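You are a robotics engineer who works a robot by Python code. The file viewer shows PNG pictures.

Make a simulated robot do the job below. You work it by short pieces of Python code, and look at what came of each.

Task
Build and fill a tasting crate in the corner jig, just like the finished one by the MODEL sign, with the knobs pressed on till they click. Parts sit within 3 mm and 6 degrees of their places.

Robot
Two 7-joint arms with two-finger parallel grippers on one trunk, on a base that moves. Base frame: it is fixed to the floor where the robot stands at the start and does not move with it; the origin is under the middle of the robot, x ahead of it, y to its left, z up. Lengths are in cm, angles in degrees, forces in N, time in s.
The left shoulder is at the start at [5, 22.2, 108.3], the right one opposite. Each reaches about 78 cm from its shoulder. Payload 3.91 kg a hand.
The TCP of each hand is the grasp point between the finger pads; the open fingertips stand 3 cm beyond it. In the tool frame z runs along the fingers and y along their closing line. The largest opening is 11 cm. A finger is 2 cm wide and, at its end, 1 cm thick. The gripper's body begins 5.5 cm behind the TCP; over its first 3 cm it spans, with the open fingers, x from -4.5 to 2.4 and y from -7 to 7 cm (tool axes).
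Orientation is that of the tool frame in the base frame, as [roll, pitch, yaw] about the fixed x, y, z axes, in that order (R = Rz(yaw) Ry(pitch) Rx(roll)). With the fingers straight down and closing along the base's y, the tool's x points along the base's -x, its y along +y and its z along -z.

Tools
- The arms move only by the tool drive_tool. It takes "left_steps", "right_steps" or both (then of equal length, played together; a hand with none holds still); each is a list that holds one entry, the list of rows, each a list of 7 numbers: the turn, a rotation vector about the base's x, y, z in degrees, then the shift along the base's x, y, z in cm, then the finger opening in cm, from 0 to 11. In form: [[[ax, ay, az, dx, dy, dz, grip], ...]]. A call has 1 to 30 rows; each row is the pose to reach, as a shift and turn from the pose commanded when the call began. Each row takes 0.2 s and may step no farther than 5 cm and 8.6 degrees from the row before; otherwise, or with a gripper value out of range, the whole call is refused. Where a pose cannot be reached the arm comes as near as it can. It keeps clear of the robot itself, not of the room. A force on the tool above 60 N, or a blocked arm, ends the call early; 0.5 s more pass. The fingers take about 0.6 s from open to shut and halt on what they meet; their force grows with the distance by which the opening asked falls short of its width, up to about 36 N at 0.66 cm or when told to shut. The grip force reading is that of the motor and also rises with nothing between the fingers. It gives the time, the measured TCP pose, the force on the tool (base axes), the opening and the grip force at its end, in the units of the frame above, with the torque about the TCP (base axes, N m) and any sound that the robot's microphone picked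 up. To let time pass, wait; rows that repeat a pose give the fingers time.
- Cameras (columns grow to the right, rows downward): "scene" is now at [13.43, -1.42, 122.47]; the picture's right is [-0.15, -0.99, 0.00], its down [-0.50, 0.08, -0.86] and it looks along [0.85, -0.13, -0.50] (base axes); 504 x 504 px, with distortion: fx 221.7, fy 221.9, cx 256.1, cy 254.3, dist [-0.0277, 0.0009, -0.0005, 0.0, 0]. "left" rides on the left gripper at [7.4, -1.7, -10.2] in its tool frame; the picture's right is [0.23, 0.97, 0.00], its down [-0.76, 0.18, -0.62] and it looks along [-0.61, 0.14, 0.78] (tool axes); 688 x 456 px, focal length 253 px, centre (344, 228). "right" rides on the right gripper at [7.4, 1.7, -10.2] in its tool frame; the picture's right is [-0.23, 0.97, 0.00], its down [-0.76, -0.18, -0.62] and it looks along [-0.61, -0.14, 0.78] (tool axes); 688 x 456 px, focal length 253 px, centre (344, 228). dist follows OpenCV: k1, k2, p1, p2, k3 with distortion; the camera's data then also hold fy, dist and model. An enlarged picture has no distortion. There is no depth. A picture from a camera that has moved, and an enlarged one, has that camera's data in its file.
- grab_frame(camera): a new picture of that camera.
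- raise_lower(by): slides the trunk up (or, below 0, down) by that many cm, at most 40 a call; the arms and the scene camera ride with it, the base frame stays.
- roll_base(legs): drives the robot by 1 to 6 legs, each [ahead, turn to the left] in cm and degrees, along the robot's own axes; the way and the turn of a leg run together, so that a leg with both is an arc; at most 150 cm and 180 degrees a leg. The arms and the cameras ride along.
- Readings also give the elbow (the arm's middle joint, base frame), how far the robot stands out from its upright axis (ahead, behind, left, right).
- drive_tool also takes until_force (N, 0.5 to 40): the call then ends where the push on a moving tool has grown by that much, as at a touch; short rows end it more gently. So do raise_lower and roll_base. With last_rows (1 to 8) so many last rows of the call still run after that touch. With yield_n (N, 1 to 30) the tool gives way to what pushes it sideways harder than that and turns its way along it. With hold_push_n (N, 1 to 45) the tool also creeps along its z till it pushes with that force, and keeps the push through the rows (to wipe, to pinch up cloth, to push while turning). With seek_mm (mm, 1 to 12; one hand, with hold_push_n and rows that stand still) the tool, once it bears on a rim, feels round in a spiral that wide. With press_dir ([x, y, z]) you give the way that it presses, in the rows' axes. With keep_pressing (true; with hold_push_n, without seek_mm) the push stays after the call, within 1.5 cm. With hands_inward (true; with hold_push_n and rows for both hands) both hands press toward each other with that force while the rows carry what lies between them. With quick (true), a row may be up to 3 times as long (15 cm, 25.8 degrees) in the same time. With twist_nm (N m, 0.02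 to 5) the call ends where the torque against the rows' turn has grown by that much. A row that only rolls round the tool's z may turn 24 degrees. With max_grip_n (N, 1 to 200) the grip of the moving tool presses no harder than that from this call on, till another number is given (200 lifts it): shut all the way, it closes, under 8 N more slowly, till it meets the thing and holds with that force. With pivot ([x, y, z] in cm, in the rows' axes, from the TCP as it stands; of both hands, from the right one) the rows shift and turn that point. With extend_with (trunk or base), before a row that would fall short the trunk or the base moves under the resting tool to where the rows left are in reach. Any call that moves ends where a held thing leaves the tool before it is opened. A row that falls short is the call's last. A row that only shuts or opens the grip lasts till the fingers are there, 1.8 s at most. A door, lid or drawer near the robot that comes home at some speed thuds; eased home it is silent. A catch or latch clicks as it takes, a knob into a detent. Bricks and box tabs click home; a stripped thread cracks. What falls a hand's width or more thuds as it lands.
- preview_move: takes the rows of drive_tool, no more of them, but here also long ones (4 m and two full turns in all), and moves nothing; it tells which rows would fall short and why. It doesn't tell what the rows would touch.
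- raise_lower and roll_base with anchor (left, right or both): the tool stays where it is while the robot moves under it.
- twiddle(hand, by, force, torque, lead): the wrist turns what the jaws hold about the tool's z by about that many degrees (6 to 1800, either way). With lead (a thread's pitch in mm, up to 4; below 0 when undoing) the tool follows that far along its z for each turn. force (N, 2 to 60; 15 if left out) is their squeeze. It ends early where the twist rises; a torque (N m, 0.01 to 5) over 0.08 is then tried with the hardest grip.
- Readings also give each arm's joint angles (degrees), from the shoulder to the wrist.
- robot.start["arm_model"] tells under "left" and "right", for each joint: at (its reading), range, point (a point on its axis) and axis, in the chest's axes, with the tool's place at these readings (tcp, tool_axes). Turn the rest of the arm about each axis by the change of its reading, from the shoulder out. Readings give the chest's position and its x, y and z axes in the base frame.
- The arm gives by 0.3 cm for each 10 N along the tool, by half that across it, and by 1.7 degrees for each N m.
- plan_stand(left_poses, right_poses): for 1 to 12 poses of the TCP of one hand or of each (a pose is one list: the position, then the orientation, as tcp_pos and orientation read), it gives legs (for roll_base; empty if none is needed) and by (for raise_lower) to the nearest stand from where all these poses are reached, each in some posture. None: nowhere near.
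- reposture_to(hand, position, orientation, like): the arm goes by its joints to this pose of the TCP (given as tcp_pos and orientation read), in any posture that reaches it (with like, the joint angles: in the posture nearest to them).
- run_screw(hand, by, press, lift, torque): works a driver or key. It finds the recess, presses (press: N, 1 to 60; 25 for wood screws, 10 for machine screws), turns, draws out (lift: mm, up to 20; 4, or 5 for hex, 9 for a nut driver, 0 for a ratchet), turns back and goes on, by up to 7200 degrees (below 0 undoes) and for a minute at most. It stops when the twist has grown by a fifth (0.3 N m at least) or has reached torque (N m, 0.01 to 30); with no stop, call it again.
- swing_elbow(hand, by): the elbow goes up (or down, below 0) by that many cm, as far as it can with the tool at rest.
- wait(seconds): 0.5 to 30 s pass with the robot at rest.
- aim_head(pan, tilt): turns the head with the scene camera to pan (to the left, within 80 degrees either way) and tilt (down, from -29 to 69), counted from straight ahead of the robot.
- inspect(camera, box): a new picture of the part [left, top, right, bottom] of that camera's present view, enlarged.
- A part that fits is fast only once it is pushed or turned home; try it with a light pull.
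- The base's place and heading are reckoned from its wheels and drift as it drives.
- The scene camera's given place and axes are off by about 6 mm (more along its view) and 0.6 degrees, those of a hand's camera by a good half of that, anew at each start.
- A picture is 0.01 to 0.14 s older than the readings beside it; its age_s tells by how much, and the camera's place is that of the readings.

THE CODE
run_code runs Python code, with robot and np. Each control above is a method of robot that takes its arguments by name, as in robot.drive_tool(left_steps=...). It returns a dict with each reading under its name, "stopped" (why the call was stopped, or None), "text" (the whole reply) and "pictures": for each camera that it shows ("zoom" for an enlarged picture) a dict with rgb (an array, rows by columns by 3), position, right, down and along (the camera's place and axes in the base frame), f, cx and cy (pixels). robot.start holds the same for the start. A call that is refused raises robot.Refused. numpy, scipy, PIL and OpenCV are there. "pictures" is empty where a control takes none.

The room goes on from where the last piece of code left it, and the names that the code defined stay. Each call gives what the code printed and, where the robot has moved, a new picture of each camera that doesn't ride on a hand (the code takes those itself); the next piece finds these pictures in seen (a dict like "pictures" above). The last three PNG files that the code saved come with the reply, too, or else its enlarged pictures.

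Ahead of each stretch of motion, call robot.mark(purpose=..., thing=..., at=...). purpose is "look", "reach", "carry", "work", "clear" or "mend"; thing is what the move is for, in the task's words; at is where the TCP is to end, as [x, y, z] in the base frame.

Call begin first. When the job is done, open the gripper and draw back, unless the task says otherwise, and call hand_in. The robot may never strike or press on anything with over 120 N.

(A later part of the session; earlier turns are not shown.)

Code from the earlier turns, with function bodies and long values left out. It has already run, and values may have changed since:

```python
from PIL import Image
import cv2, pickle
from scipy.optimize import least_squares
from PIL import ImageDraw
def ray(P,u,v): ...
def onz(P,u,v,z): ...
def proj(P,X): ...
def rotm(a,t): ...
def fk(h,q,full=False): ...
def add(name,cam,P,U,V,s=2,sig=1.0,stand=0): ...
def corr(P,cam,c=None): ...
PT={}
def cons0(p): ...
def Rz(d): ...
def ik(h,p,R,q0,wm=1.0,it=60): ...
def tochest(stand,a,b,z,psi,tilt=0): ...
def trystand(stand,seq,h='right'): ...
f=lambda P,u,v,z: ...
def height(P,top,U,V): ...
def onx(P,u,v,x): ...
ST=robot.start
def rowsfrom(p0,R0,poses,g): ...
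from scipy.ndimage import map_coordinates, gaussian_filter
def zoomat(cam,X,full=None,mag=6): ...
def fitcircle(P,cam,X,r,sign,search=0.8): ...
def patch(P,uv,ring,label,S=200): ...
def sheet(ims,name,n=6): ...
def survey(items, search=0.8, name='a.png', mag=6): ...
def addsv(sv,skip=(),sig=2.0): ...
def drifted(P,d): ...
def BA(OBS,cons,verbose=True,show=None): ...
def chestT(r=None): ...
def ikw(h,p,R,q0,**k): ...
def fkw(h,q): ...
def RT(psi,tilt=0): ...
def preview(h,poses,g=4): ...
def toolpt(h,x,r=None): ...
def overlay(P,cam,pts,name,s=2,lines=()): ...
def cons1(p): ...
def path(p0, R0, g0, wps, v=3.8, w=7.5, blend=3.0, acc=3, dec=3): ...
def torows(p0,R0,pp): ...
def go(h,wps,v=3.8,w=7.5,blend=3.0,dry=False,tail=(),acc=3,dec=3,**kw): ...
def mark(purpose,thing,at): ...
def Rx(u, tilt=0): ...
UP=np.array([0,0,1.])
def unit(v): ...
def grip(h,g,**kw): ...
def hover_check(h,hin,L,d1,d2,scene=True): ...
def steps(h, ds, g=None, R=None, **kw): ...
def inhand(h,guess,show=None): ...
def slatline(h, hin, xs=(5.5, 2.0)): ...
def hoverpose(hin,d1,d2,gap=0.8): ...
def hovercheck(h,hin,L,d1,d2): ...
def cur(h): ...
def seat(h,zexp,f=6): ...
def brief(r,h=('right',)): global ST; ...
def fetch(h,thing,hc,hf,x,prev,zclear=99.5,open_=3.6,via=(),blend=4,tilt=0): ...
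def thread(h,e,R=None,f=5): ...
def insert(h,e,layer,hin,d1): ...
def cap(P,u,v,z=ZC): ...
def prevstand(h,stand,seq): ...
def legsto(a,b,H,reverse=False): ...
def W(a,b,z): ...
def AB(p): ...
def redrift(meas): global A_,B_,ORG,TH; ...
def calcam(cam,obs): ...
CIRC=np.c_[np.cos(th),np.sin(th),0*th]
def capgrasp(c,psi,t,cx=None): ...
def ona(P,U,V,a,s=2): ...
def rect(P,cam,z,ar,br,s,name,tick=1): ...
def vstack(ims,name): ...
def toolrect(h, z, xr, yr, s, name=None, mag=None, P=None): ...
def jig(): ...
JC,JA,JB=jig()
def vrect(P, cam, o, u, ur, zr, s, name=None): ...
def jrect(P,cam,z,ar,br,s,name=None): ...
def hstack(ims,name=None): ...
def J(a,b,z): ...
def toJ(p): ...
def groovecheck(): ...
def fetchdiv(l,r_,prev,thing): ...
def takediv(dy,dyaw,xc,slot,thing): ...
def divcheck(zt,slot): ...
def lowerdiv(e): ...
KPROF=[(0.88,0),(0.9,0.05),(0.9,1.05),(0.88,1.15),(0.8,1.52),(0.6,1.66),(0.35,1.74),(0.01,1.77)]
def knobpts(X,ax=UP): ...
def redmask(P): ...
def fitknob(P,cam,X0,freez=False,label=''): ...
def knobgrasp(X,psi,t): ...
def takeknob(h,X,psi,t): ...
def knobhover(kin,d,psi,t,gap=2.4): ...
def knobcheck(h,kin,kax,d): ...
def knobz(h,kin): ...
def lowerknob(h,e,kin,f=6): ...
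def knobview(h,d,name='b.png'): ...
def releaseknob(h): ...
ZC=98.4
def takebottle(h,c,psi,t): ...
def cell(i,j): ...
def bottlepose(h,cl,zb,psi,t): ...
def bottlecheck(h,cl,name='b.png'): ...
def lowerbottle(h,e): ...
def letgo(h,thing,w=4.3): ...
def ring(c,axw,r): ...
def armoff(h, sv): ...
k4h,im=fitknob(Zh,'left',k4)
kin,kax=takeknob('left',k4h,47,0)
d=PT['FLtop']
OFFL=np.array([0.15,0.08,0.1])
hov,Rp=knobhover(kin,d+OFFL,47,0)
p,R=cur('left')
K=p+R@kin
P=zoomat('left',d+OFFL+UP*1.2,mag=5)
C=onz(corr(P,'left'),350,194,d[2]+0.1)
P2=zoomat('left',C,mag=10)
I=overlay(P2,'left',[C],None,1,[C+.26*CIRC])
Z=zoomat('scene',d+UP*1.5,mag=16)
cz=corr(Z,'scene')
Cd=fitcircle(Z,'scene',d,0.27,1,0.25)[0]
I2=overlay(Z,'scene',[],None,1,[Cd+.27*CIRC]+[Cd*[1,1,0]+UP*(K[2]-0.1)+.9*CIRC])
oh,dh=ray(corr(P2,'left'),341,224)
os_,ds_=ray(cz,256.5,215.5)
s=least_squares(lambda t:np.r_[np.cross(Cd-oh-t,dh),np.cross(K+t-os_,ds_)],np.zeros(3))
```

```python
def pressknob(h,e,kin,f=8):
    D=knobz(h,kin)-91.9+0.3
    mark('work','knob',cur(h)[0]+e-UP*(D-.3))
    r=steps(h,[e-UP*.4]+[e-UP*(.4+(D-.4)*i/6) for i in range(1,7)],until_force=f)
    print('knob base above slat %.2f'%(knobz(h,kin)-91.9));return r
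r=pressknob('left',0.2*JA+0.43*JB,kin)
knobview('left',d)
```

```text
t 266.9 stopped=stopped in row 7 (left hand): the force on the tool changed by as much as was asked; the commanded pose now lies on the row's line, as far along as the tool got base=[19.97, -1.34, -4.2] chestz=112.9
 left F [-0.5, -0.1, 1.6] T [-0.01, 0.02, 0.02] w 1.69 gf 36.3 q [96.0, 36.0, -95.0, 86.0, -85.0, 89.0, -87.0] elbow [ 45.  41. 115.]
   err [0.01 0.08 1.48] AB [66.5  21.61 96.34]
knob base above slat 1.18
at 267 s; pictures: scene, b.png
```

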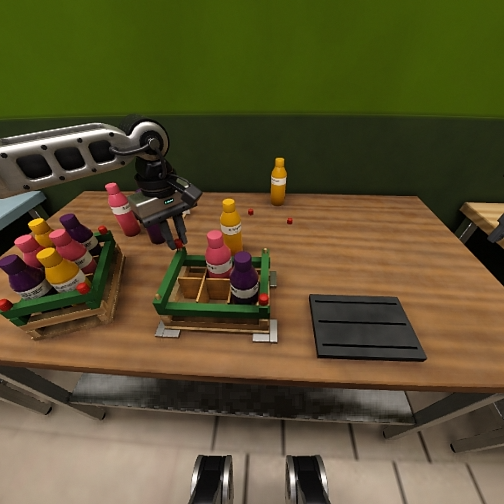

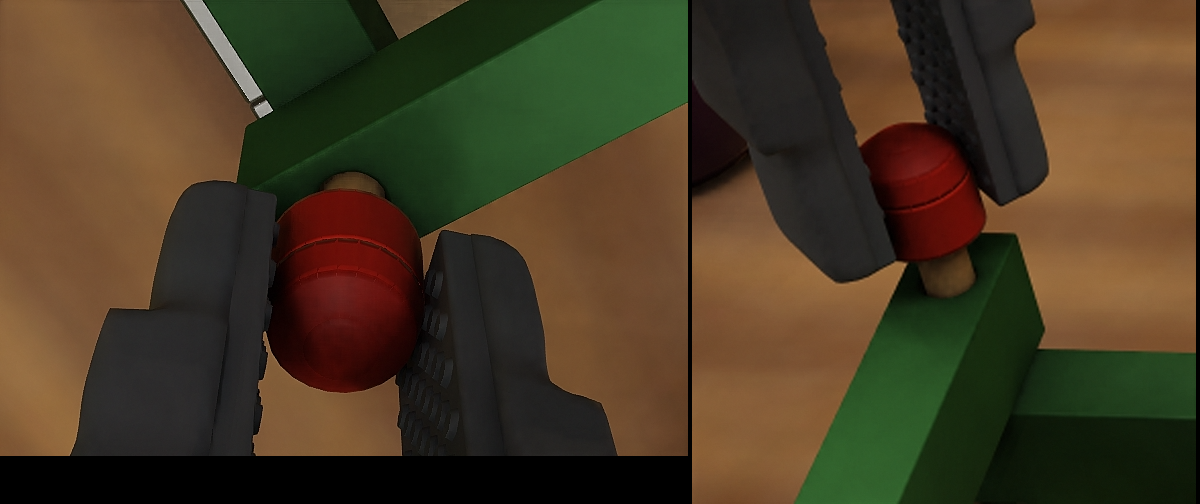

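```python
import inspect as _i
p,R=cur('left');K=p+R@kin
print(ST['text'])
print(KPROF, toJ(K), toJ(d))
P=zoomat('left',K+UP*.5,mag=6)
uvk=proj(corr(P,'left'),knobpts(K,R@kax));hull=cv2.convexHull(uvk.astype(np.float32))[:,0]
I=overlay(P,'left',[d],None,2,[d+.3*CIRC,d-UP*1.05+.3*CIRC,hull/1 if False else K+.9*CIRC])
dd=ImageDraw.Draw(I)
for q in hull*2: dd.ellipse([q[0]-1,q[1]-1,q[0]+1,q[1]+1],fill='red')
I.save('a.png')
Image.fromarray(P['rgb']).resize(I.size,Image.LANCZOS).save('c.png')
Z=zoomat('scene',d+UP*.3,mag=20);I2=overlay(Z,'scene',[d],None,2,[d+.3*CIRC,d-UP*1.05+.3*CIRC,K+.9*CIRC])
hstack([I2,Image.fromarray(Z['rgb']).resize(I2.size,Image.LANCZOS)],'b.png')
```

```text
t: 266.9
left_tcp_pos: [71.32, 12.63, 96.32]
left_orientation: [-179.9, 0.3, -139.9]
left_force: [-0.5, -0.1, 1.6]
left_torque: [-0.01, 0.02, 0.02]
left_width: 1.69
left_grip_force: 36.3
left_joint angles: [96.1, 36.3, -94.6, 85.6, -85.2, 89.4, -86.6]
left_elbow: [52.43, 34.43, 115.44]
right_tcp_pos: [51.71, -38.57, 108.12]
right_orientation: [180.0, 0.1, 108.0]
right_force: [0.2, -0.6, 0.1]
right_torque: [0.0, 0.02, 0.02]
right_width: 3.59
right_grip_force: 0.1
right_joint angles: [127.6, 76.0, -103.4, 113.6, -72.3, 107.5, -73.0]
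right_elbow: [28.43, -52.84, 117.94]
left joints allow a turn about the tool's z of: [80.0, -260.0]
trunk travel left (down, up): [-37.1, 11.2]
robot x, y, heading: [19.97, -1.34, -4.2]
stands out: [56.1, 29.3, 44.7, 57.0]
chest position: [19.65, -1.37, 112.87]
chest axes: [[0.9973, -0.0738, 0.0001], [0.0738, 0.9973, 0.0], [-0.0001, 0.0, 1.0]]
head pan, tilt: [-0.1, 42.0]
stopped in row 7 (left hand): the force on the tool changed by as much as was asked; the commanded pose now lies on the row's line, as far along as the tool got
[(0.88, 0), (0.9, 0.05), (0.9, 1.05), (0.88, 1.15), (0.8, 1.52), (0.6, 1.66), (0.35, 1.74), (0.01, 1.77)] [ 6.73  9.88 93.08] [ 6.6   9.6  92.95]
at 267 s; pictures: a.png, c.png
```

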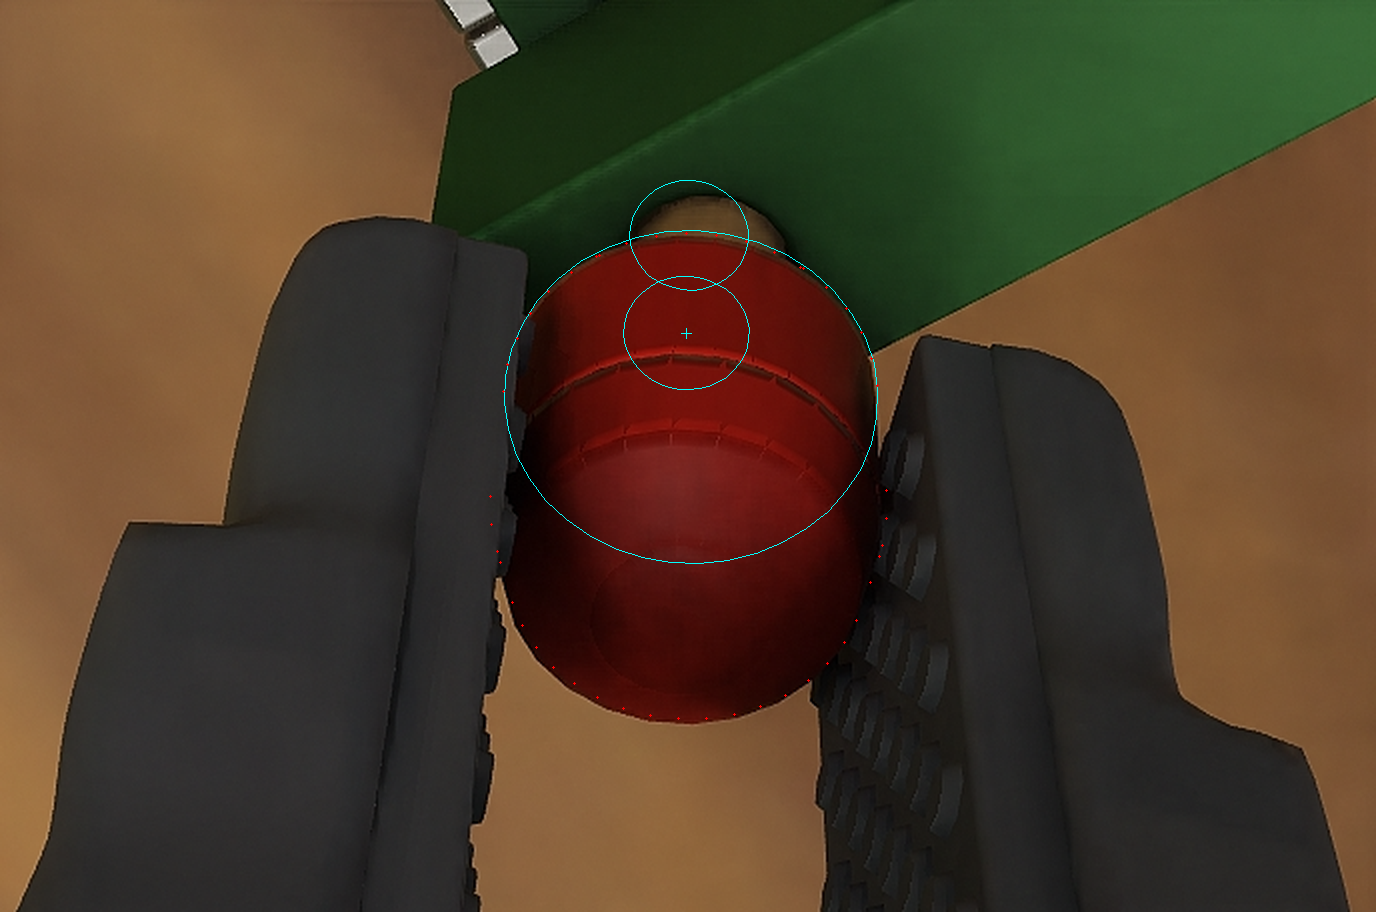

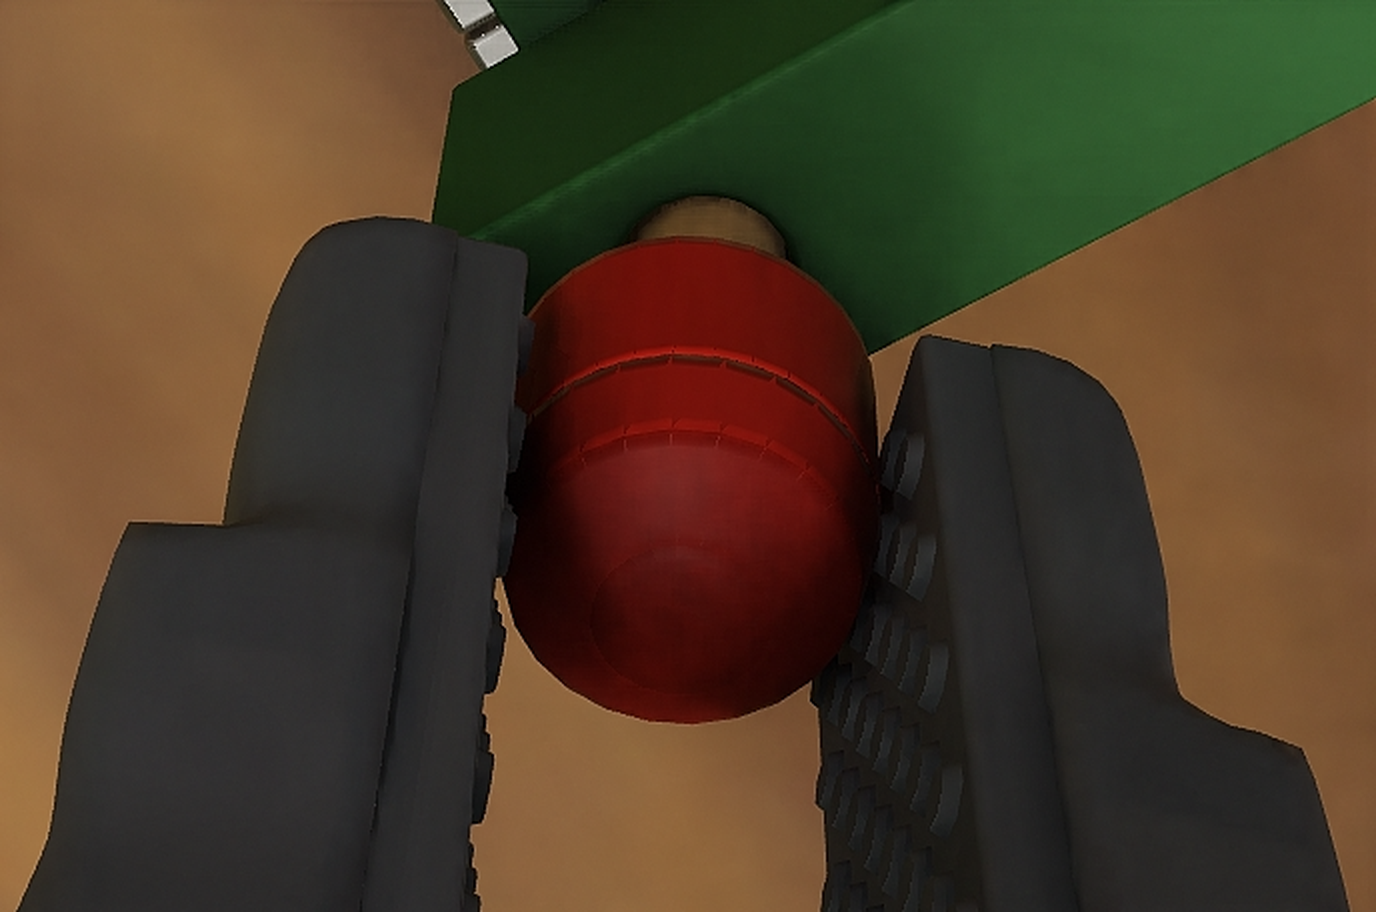

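```python
from scipy.optimize import least_squares
im=P['rgb'].astype(float)
crop=Image.fromarray(P['rgb']).crop((300,80,410,140)).resize((1100,600),Image.LANCZOS)
crop=Image.fromarray(np.clip(np.array(crop).astype(float)*2.2,0,255).astype(np.uint8));crop.save('a.png')
m=(im[...,0]>im[...,1]*1.05)&(im[...,0]>14)
pts=[]
for u in range(322,392,3):
    col=np.where(m[85:135,u])[0]
    if len(col): pts.append((u+.0,85+col[0]-.5))
print(pts)
Q=corr(P,'left')
for z in (91.8,91.9,92.0):
    X=np.array([onz(Q,q,z) for q in pts]) if onz.__code__.co_argcount==3 else None
    s=least_squares(lambda c:np.hypot(X[:,0]-c[0],X[:,1]-c[1])-c[2],[d[0],d[1],.4]);c=s.x
    s2=least_squares(lambda c:np.hypot(X[:,0]-c[0],X[:,1]-c[1])-.4,[d[0],d[1]]);
    print(z,c,np.std(s.fun),'e',c[:2]-K[:2],'e(r=.4)',s2.x-K[:2])
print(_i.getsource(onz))
```

```text
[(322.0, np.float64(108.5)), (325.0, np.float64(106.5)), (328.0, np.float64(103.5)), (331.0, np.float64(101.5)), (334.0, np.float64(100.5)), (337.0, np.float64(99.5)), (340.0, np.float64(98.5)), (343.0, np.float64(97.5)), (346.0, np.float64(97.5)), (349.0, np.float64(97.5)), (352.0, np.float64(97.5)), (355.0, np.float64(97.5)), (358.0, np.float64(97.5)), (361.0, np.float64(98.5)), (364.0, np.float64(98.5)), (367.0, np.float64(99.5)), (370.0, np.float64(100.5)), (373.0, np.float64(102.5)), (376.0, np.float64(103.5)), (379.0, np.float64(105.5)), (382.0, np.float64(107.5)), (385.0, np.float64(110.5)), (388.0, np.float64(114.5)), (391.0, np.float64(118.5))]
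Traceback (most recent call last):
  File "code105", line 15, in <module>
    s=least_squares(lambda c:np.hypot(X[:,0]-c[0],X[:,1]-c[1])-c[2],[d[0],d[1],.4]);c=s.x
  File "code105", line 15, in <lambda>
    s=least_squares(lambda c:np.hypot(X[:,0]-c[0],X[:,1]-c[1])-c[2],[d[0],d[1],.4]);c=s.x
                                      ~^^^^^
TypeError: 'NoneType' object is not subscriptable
at 267 s; pictures: a.png
```

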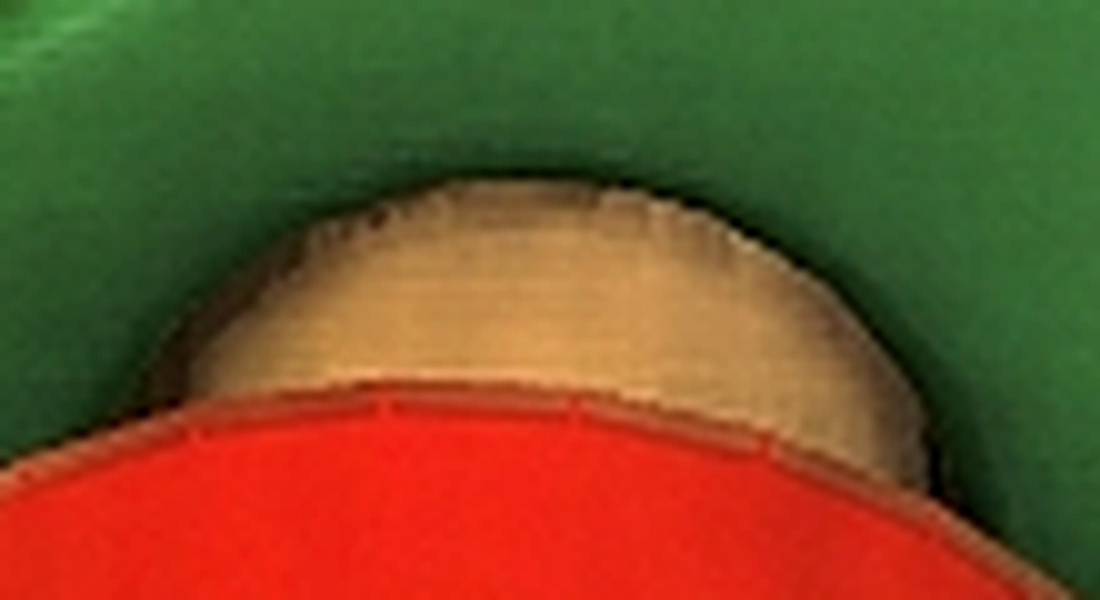

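```python
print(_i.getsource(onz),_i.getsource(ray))
def bp(Q,uv,z):
    v=np.array(Q['along'])+(uv[0]-Q['cx'])/Q['f']*np.array(Q['right'])+(uv[1]-Q['cy'])/Q['f']*np.array(Q['down']);o=np.array(Q['position'])
    return o+v*(z-o[2])/v[2]
for z in (91.8,91.9,92.0):
    X=np.array([bp(Q,q,z) for q in pts])
    s=least_squares(lambda c:np.hypot(X[:,0]-c[0],X[:,1]-c[1])-c[2],[d[0],d[1],.4]);c=s.x
    s2=least_squares(lambda c:np.hypot(X[:,0]-c[0],X[:,1]-c[1])-.4,[d[0],d[1]]);
    print(z,c,np.std(s.fun),'e',c[:2]-K[:2],'e(r=.4)',s2.x-K[:2])
print(JA,JB,R)
Z=zoomat('scene',d+UP*.3,mag=20);I2=overlay(Z,'scene',[d],None,2,[d+.3*CIRC,d-UP*1.05+.4*CIRC,K+.9*CIRC])
hstack([I2,Image.fromarray(Z['rgb']).resize(I2.size,Image.LANCZOS)],'b.png')
```

```text
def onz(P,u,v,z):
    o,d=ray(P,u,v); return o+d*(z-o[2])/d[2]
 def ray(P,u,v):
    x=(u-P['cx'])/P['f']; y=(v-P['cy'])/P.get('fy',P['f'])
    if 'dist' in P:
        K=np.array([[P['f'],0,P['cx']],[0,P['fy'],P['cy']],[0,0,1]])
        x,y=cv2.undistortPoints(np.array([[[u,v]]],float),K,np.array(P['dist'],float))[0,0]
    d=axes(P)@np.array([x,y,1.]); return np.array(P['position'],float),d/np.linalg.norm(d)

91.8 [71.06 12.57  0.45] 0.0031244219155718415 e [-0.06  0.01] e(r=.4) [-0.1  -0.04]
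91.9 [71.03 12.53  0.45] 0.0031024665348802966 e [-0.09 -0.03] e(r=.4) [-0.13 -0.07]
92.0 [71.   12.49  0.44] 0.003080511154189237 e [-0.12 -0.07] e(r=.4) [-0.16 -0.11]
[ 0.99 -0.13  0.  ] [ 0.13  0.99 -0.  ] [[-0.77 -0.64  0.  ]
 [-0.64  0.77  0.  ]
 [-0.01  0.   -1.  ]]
at 267 s; pictures: none, as the robot has not moved
```

```python
Z=zoomat('scene',d+UP*.3,mag=24);I2=overlay(Z,'scene',[d],None,1,[d+.3*CIRC,d-UP*1.05+.4*CIRC])
hstack([I2,Image.fromarray(Z['rgb'])],'b.png');print(I2.size, Z['right'])
```

```text
(504, 504) [-0.08 -1.    0.  ]
at 267 s; pictures: b.png
```

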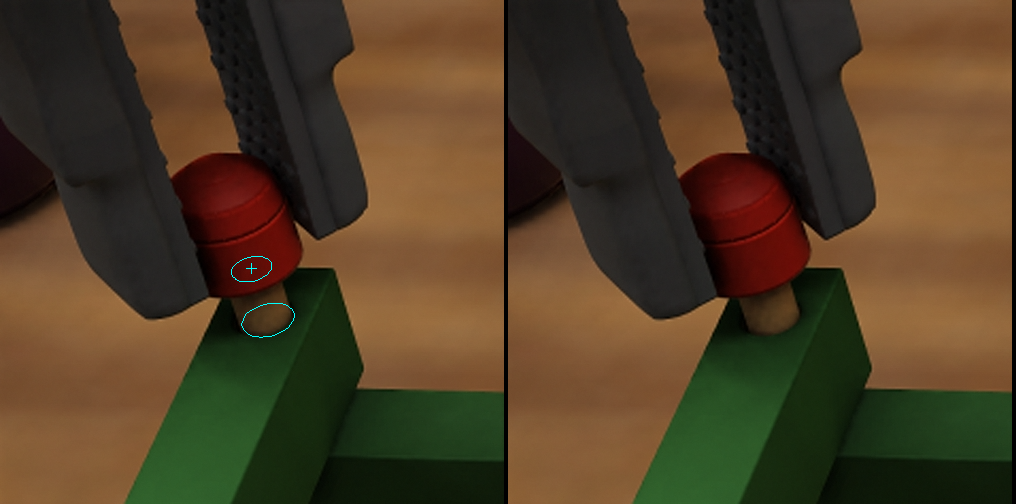

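```python
e=np.array([-0.16,-0.05,0]);D=knobz('left',kin)-91.9+0.3
mark('work','knob',cur('left')[0]+e-UP*(D-.3))
r=steps('left',[e*.6+UP*.1,e+UP*.05]+[e-UP*(D*i/5) for i in range(1,6)],until_force=8)
print('knob base above slat %.2f'%(knobz('left',kin)-91.9));print(r['text'][-400:])
knobview('left',d)
```

```text
t 269.0 stopped=stopped in row 7 (left hand): the force on the tool changed by as much as was asked; the commanded pose now lies on the row's line, as far along as the tool got base=[19.97, -1.34, -4.2] chestz=112.9
 left F [-0.5, -2.8, 1.2] T [-0.06, -0.08, 0.04] w 1.69 gf 35.6 q [95.0, 36.0, -95.0, 86.0, -86.0, 88.0, -86.0] elbow [ 45.  41. 115.]
 heard: snap
   err [0.16 0.09 0.54] AB [66.5  21.65 95.4 ]
knob base above slat 0.24
, heading: [19.97, -1.34, -4.2]
stands out: [55.9, 29.3, 44.8, 57.1]
chest position: [19.65, -1.39, 112.87]
chest axes: [[0.9973, -0.0738, 0.0001], [0.0738, 0.9973, 0.0003], [-0.0001, -0.0003, 1.0]]
head pan, tilt: [-0.1, 42.0]
heard: snap
stopped in row 7 (left hand): the force on the tool changed by as much as was asked; the commanded pose now lies on the row's line, as far along as the tool got
at 269 s; pictures: scene, b.png
```

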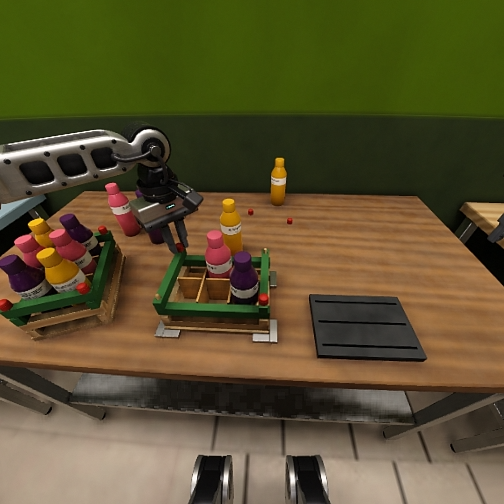

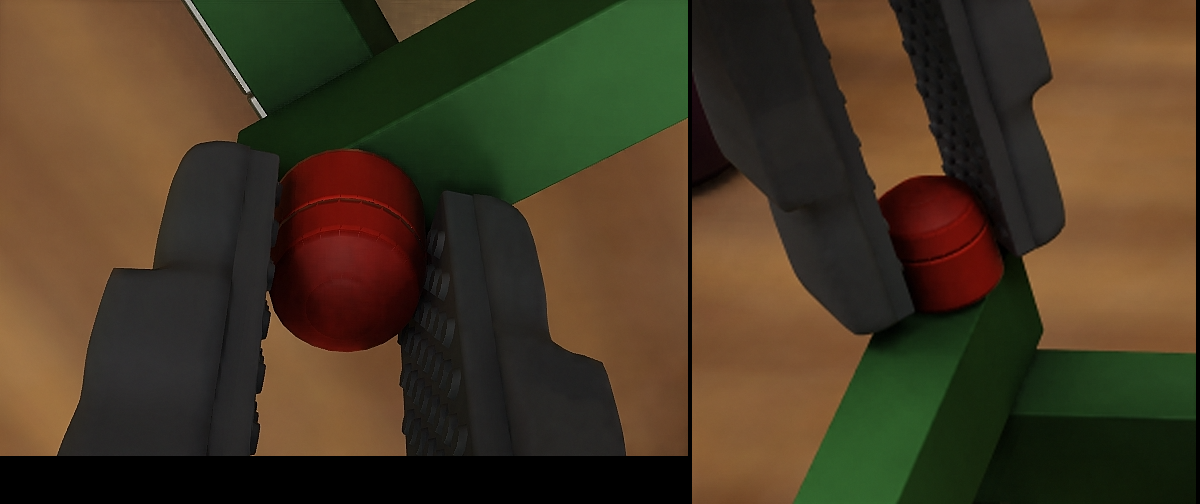

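```python
mark('work','knob',cur('left')[0]+UP*.2)
r=steps('left',[UP*.1,UP*.2,UP*.3],until_force=3.5)
print('knob base above slat %.2f'%(knobz('left',kin)-91.9));knobview('left',d)
```

```text
t 270.2 stopped=stopped in row 3 (left hand): the force on the tool changed by as much as was asked; the commanded pose now lies on the row's line, as far along as the tool got base=[19.97, -1.34, -4.2] chestz=112.9
 left F [-0.2, -2.3, 0.8] T [-0.04, -0.07, 0.0] w 1.69 gf 35.5 q [95.0, 36.0, -95.0, 86.0, -86.0, 88.0, -86.0] elbow [ 45.  41. 115.]
   err [-0.    0.01 -0.31] AB [66.5  21.66 95.39]
knob base above slat 0.23
at 270 s; pictures: scene, b.png
```

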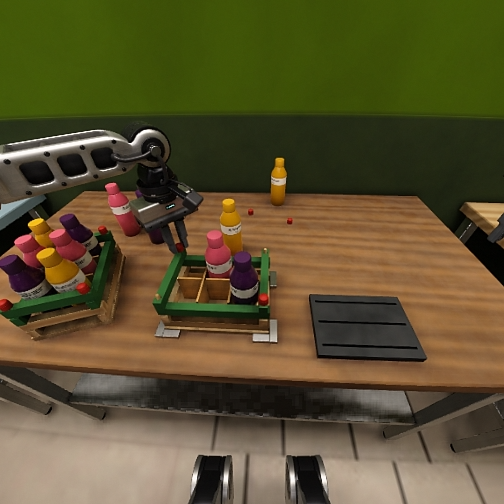

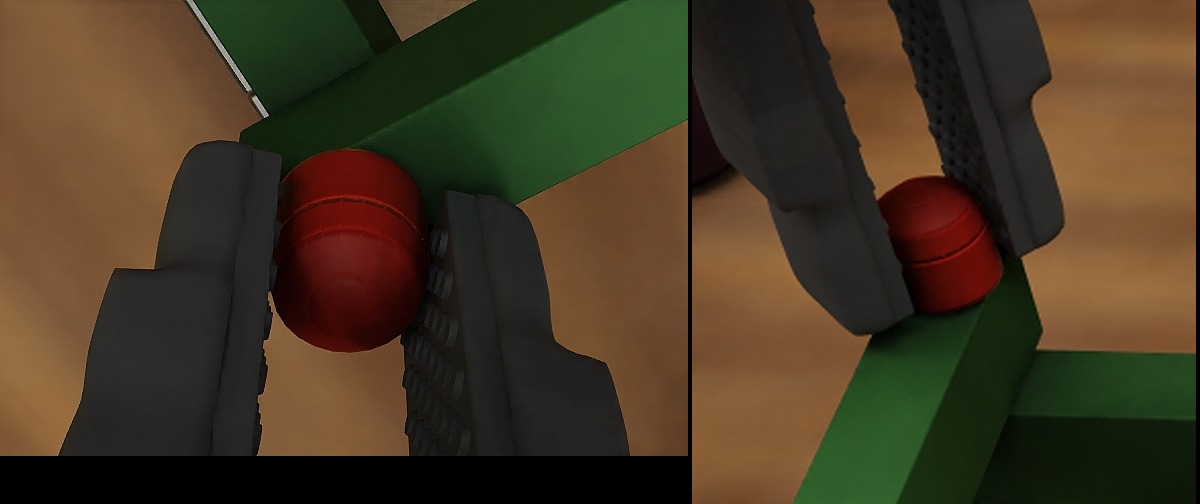

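```python
print([k for k in PT.keys()])
cP2=W(81.9,34.9,ZC);cK1=W(85.3,45.1,ZC)
def pvshort(h,poses,g=4):
    p0,R0=cur(h);t=robot.preview_move(**{h+'_steps':[rowsfrom(p0,R0,poses,g)]})['text']
    return 'OK' if 'every row is in reach' in t else t[:260].replace('\n',' | ')
p,R=cur('left')
for psi,t in [(15,15),(25,15),(35,15),(25,20),(35,20),(45,20),(15,10),(25,10)]:
    g,Rg=capgrasp(cP2,psi,t);c2=cell(1,1)+UP*99.45;g2,_=capgrasp(c2,psi,t)
    print(psi,t,pvshort('left',[(p+UP*8,R),(g+UP*5,Rg),(g,Rg),(g+UP*11.5,Rg),(g2+UP*10.5,Rg),(g2,Rg)]))
```

```text
['FLtop', 'FRtop', 'NLtop', 'NRtop', 'baseNL', 'baseNR', 'dFl', 'dFr', 'dLl', 'dLr', 'dMl', 'dMr', 'g1cNR', 'g1hL', 'g1hR', 'gLAf', 'gLAn', 'gLBf', 'gLBn', 'gSBl', 'gSBr', 'groL', 'rackl', 'rackr', 'w1hF', 'w1hN', 'wLAl', 'wLAr', 'wLBf', 'wLBn', 'wSBl', 'wSBr', 'fp1', 'fp2', 'fp3', 'fp4']
15 15 OK
25 15 left hand would fall short: row 4 (row 4: the arm is stretched; short by 0.7 cm and 0.0 degrees; another posture of the arm reaches the last pose; with extend_with the robot looks for a place from which the rows are in reach)
35 15 left hand would fall short: row 4 (row 4: joint 4 at its end (1 is at the shoulder); short by 2.0 cm and 0.0 degrees; another posture of the arm reaches the last pose; with extend_with the robot looks for a place from which the rows are in reach)
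25 20 OK
35 20 OK
45 20 OK
15 10 left hand would fall short: row 2, 4 (row 2: joint 7 at its end (1 is at the shoulder); short by 0.5 cm and 1.0 degrees; another posture of the arm reaches the last pose; with extend_with the robot looks for a place from which the rows are in reach)
25 10 left hand would fall short: row 2, 4 (row 2: the arm is stretched; short by 0.7 cm and 1.0 degrees; another posture of the arm reaches the last pose; with extend_with the robot looks for a place from which the rows are in reach)
at 270 s; pictures: scene
```

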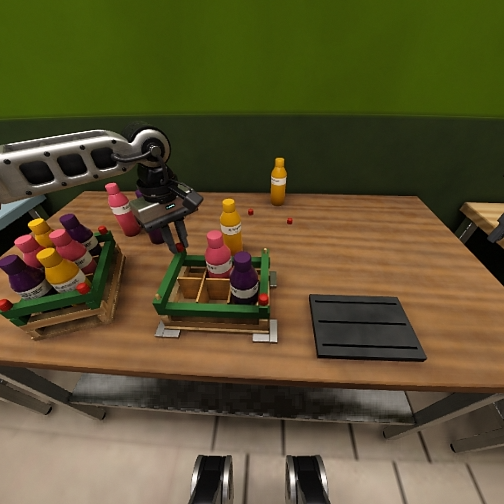

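```python
releaseknob('left')
p,R=cur('left');psi,t=35,20
OFFL=0.2*JA+0.15*JB
g,Rg=capgrasp(cP2+OFFL,psi,t)
mark('reach','purple bottle',g)
hov=g+UP*3.6-Rg[:,2]*0.8
go('left',[(p+UP*3,R,3.2),(p+UP*8.5+(hov-p)*[.2,.2,0],None,4.2),(hov,Rg,5.5)],blend=4)
Ph=zoomat('left',cP2,mag=3);Zs=zoomat('scene',cP2,mag=10)
C,uv,sc,rr,ring_=fitcircle(Ph,'left',cP2,1.45,1,0.8);print(AB(C),sc,rr)
hstack([overlay(Ph,'left',[],None,1,[C+rr*CIRC]),overlay(Zs,'scene',[],None,1,[cP2+1.5*CIRC])],'a.png')
```

```text
t 270.9 stopped=None base=[19.97, -1.34, -4.2] chestz=112.9
 left F [1.4, -0.7, -0.6] T [0.02, -0.01, -0.01] w 3.17 gf 0.0 q [95.0, 37.0, -95.0, 86.0, -86.0, 88.0, -86.0] elbow [ 45.  41. 115.]
t 273.1 stopped=None base=[19.97, -1.34, -4.2] chestz=112.9
 left F [-0.2, 0.3, -0.1] T [-0.01, -0.02, -0.03] w 5.5 gf 0.0 q [101.0, 24.0, -96.0, 41.0, -98.0, 84.0, -131.0] elbow [ 48.  35. 118.]
   err [ 0.06 -0.15  0.09] [0.26 0.27 0.35] AB [ 81.48  34.41 103.9 ]
[81.96 35.39 98.4 ] 0.18134385322632798 1.4502668972616721
at 273 s; pictures: scene, a.png
```

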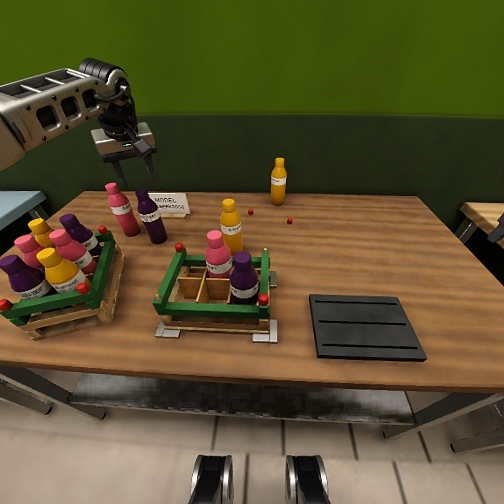

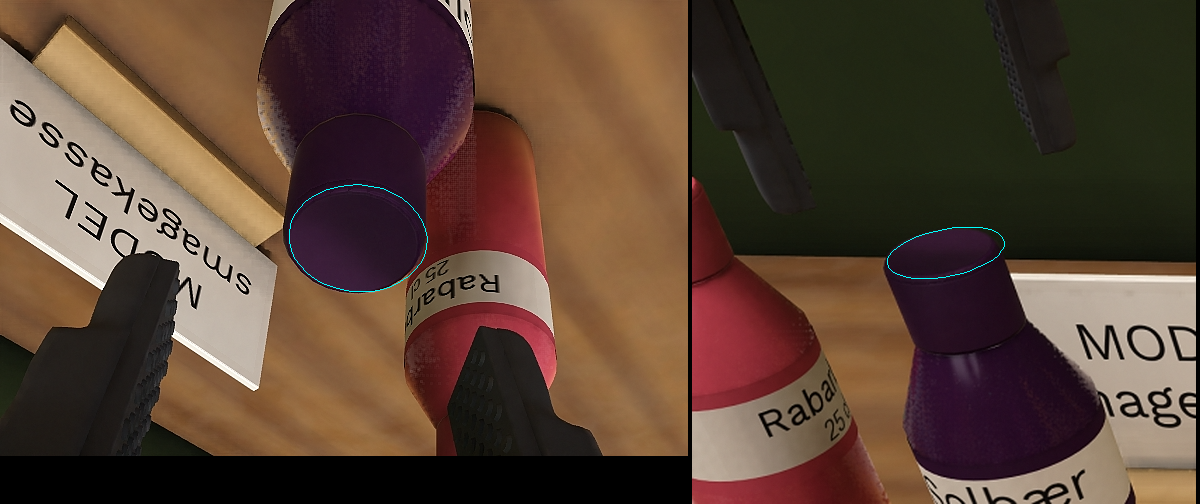

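```python
c=W(81.97,35.33,ZC);cl=cell(1,1)
p=takebottle('left',c,psi,t)
hp,Rh=bottlepose('left',cl+OFFL,92.8,psi,t)
mark('carry','purple bottle',hp-UP*9.7)
u=unit((hp-p)*[1,1,0])
top=p[2]+13.4
w1=p+UP*4;w2=p+u*6;w2[2]=top;w3=hp-u*0.3;w3[2]=top
go('left',[(w1,None,None),(w2,None,None),(w3,Rh,None),(hp,Rh,None)],v=3.2,blend=2.5)
B,Z,P=bottlecheck('left',cl)
```

```text
t 274.5 stopped=None base=[19.97, -1.34, -4.2] chestz=112.9
 left F [-0.5, 0.0, -0.4] T [0.0, 0.0, -0.01] w 5.5 gf 0.0 q [97.0, 27.0, -96.0, 45.0, -99.0, 79.0, -129.0] elbow [ 48.  37. 116.]
   err [-0.06  0.1  -0.15] [-0.21 -0.3  -0.08] AB [81.42 35.09 99.31]
t 275.0 stopped=None base=[19.97, -1.34, -4.2] chestz=112.9
 left F [0.0, 0.1, 0.3] T [-0.01, 0.0, -0.04] w 2.95 gf 35.8 q [97.0, 27.0, -96.0, 45.0, -99.0, 79.0, -129.0] elbow [ 48.  37. 116.]
(array([-0.24,  0.  ,  1.08]), array([-0.35, -0.01, -0.94]))
t 278.1 stopped=None base=[19.97, -1.34, -4.2] chestz=112.7
 left F [-0.1, 0.4, -3.5] T [-0.05, 0.05, -0.03] w 2.94 gf 36.1 q [114.0, 32.0, -91.0, 101.0, -88.0, 101.0, -81.0] elbow [ 45.  39. 123.]
   err [-0.06 -0.05  0.02] [-0.11 -0.13 -0.15] AB [ 62.43  17.44 110.11]
bottom [ 3.22  6.14 92.82] cell [3.03 6.07 0.  ] axis [ 0. -0.  1.]
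at 278 s; pictures: scene, b.png
```

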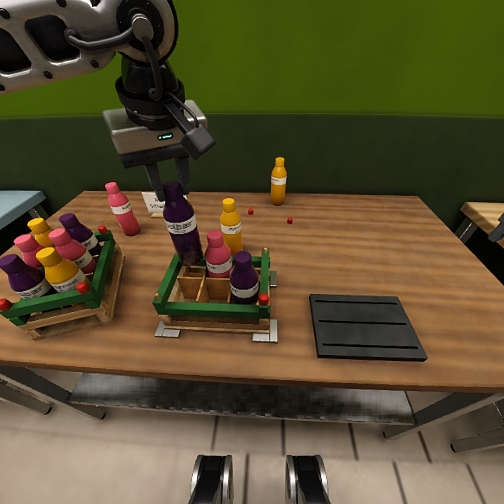

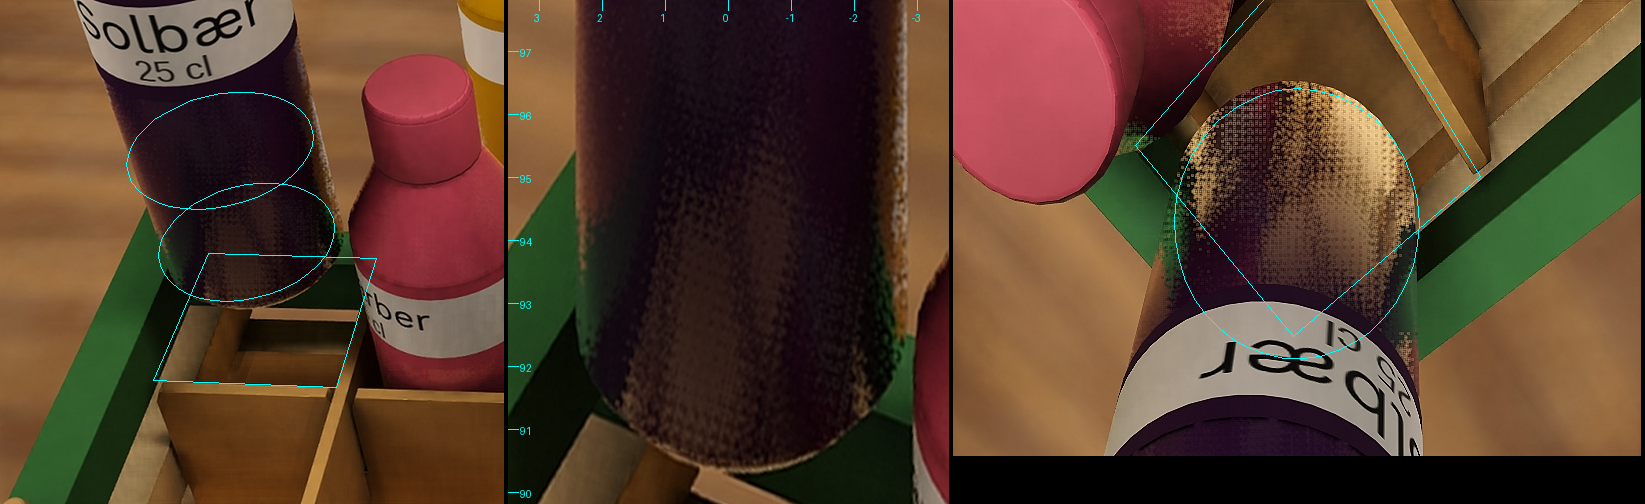

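```python
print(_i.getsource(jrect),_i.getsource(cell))
Pf=zoomat('left',B,mag=2.6)
def jview(P,cam,z,ar,br,s=45,lines=()):
    Q=corr(P,cam);na=int((ar[1]-ar[0])*s);nb=int((br[1]-br[0])*s)
    A,Bb=np.meshgrid(ar[1]-(np.arange(na)+.5)/s,br[1]-(np.arange(nb)+.5)/s,indexing='ij')
    X=J(0,0,z)[None]+A.reshape(-1,1)*JA+Bb.reshape(-1,1)*JB;uv=proj(Q,X)
    im=np.stack([map_coordinates(P['rgb'][...,k].astype(float),[uv[:,1]-.5,uv[:,0]-.5],order=1).reshape(na,nb) for k in range(3)],-1)
    I=Image.fromarray(np.clip(im*1.3,0,255).astype(np.uint8));dd=ImageDraw.Draw(I)
    f=lambda a,b:((br[1]-b)*s,(ar[1]-a)*s)
    for a in range(int(np.ceil(ar[0])),int(ar[1])+1): x,y=f(a,br[1]);dd.line([(0,y),(8,y)],fill='yellow');dd.text((10,y-5),str(a),fill='yellow')
    for b in range(int(np.ceil(br[0])),int(br[1])+1): x,y=f(ar[1],b);dd.line([(x,0),(x,8)],fill='yellow');dd.text((x-3,10),str(b),fill='yellow')
    for L in lines: dd.line([f(*toJ(q)[:2]) for q in L],fill='cyan')
    return I
sq=[cl+2.8*(i*JA+j*JB) for i,j in((1,1),(1,-1),(-1,-1),(-1,1),(1,1))]
hstack([jview(Pf,'left',91.9,(-3,9),(0,12),45,[sq]),jview(Pf,'left',90.05,(-3,9),(0,12),45,[sq]),jview(Pf,'left',B[2]+.3,(-3,9),(0,12),45,[B+2.6*CIRC])],'a.png')
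```

```text
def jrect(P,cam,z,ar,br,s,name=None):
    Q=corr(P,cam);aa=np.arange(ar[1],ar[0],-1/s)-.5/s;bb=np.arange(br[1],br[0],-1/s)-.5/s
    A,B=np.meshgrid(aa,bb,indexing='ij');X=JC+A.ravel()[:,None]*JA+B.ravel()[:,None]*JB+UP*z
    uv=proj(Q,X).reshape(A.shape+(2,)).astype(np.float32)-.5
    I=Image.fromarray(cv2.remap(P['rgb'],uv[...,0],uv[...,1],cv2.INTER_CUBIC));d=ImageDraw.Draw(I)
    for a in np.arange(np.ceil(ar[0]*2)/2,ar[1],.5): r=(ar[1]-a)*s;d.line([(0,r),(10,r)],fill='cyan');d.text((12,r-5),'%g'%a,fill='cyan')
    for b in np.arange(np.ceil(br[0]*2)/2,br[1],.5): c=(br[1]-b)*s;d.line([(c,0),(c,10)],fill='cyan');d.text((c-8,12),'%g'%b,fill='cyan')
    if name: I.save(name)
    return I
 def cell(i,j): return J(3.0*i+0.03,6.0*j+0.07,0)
at 278 s; pictures: a.png
```

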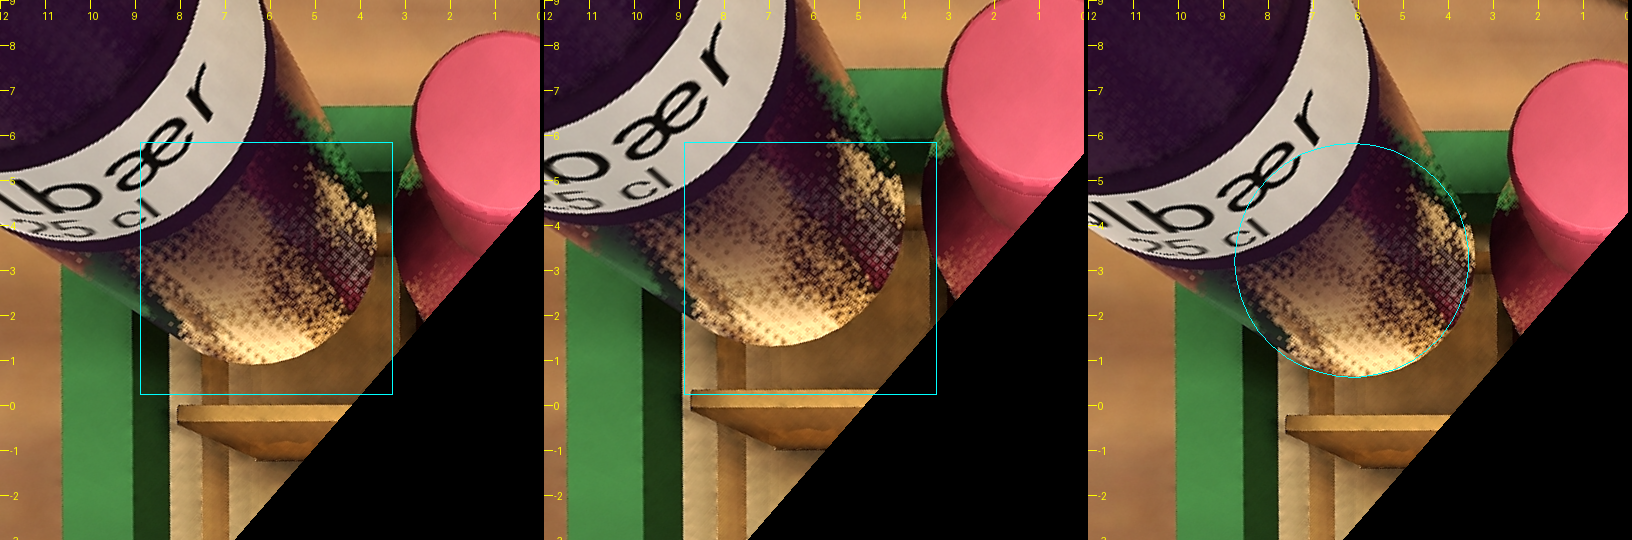

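```python
gap=lowerbottle('left',-0.13*JA+0.18*JB);print(gap)
Z=zoomat('scene',cl+UP*92,mag=5);Image.fromarray(Z['rgb']).save('a.png')
```

```text
t 282.9 stopped=stopped in row 11 (left hand): the force on the tool changed by as much as was asked; the commanded pose now lies on the row's line, as far along as the tool got base=[19.97, -1.34, -4.2] chestz=113.0
 left F [-0.3, -0.2, -1.2] T [0.0, 0.0, 0.01] w 2.94 gf 35.9 q [105.0, 34.0, -97.0, 108.0, -97.0, 92.0, -75.0] elbow [ 45.  41. 120.]
   err [-0.1  -0.17  0.41] AB [ 62.22  17.44 100.5 ]
bottom [ 2.98  6.1  83.21]
0.11280880109310942
at 283 s; pictures: scene, a.png
```

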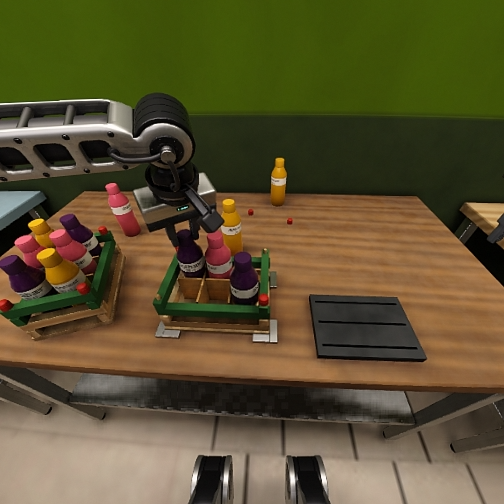

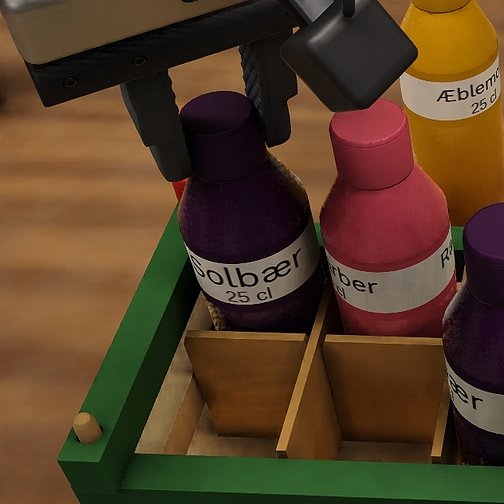

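```python
p,R=cur('left')
for psi,t,psi2 in [(18,35,18),(25,35,25),(18,30,18),(25,30,25),(30,30,30),(25,25,25),(30,35,30),(25,30,0),(25,35,0),(25,30,-15)]:
    g,Rg=capgrasp(cK1,psi,t);c2=cell(-1,0)+UP*99.45;g2,R2=capgrasp(c2,psi2,t)
    m=(g+g2)/2;m[2]=g[2]+19.5
    print(psi,t,psi2,pvshort('left',[(p+UP*6,R),(g+UP*3.5-Rg[:,2],Rg),(g,Rg),(g+UP*5,Rg),(g+UP*19.5+(g2-g)*[.2,.2,0],Rg),(m,Rg),(g2+UP*18.5,R2),(g2+UP*8,R2),(g2,R2)]))
```

```text
18 35 18 OK
25 35 25 OK
18 30 18 OK
25 30 25 OK
30 30 30 OK
25 25 25 left hand would fall short: row 2, 3, 4 (row 2: the arm is stretched; short by 0.8 cm and 0.0 degrees; another posture of the arm reaches the last pose; with extend_with the robot looks for a place from which the rows are in reach)
30 35 30 OK
25 30 0 OK
25 35 0 OK
25 30 -15 OK
at 283 s; pictures: scene
```

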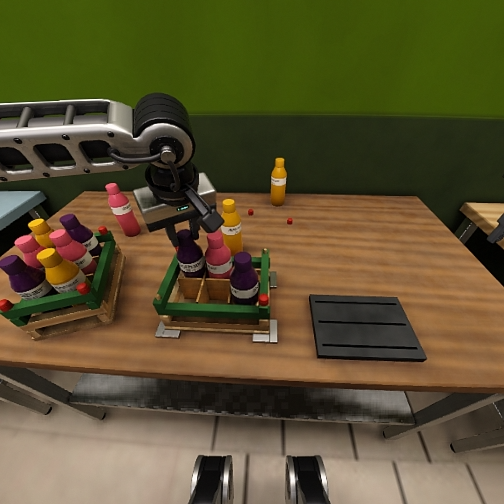

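```python
p=letgo('left','purple bottle');R=cur('left')[1];psi,t=25,32
g,Rg=capgrasp(cK1+0.1*JA+0.4*JB,psi,t)
mark('reach','pink bottle',g)
hov=g+UP*3.0-Rg[:,2]*1.5
go('left',[(p+UP*4,R,4.3),(p+UP*6.5+(hov-p)*[.25,.25,0],None,5),(hov,Rg,5.5)],blend=4)
Ph=zoomat('left',cK1,mag=3);Zs=zoomat('scene',cK1,mag=10)
C,uv,sc,rr,ring_=fitcircle(Ph,'left',cK1,1.45,1,0.9);print(AB(C),sc,rr)
hstack([overlay(Ph,'left',[],None,1,[C+rr*CIRC]),overlay(Zs,'scene',[],None,1,[cK1+1.5*CIRC])],'a.png')
```

```text
t 283.6 stopped=None base=[19.97, -1.34, -4.2] chestz=113.0
 left F [-0.9, -0.7, 0.0] T [0.01, 0.01, -0.02] w 4.32 gf 0.1 q [105.0, 34.0, -97.0, 108.0, -97.0, 92.0, -75.0] elbow [ 45.  41. 120.]
t 286.5 stopped=None base=[19.97, -1.34, -4.2] chestz=113.0
 left F [-0.2, -0.6, 0.4] T [0.04, 0.0, -0.01] w 5.52 gf 0.1 q [98.0, 33.0, -94.0, 38.0, -102.0, 68.0, -150.0] elbow [ 46.  39. 117.]
   err [0.08 0.07 0.16] [ 0.28 -0.09  0.13] AB [ 83.85  44.82 103.81]
[85.4  45.56 98.4 ] 0.24896442158441381 1.4438460532683766
at 287 s; pictures: scene, a.png
```

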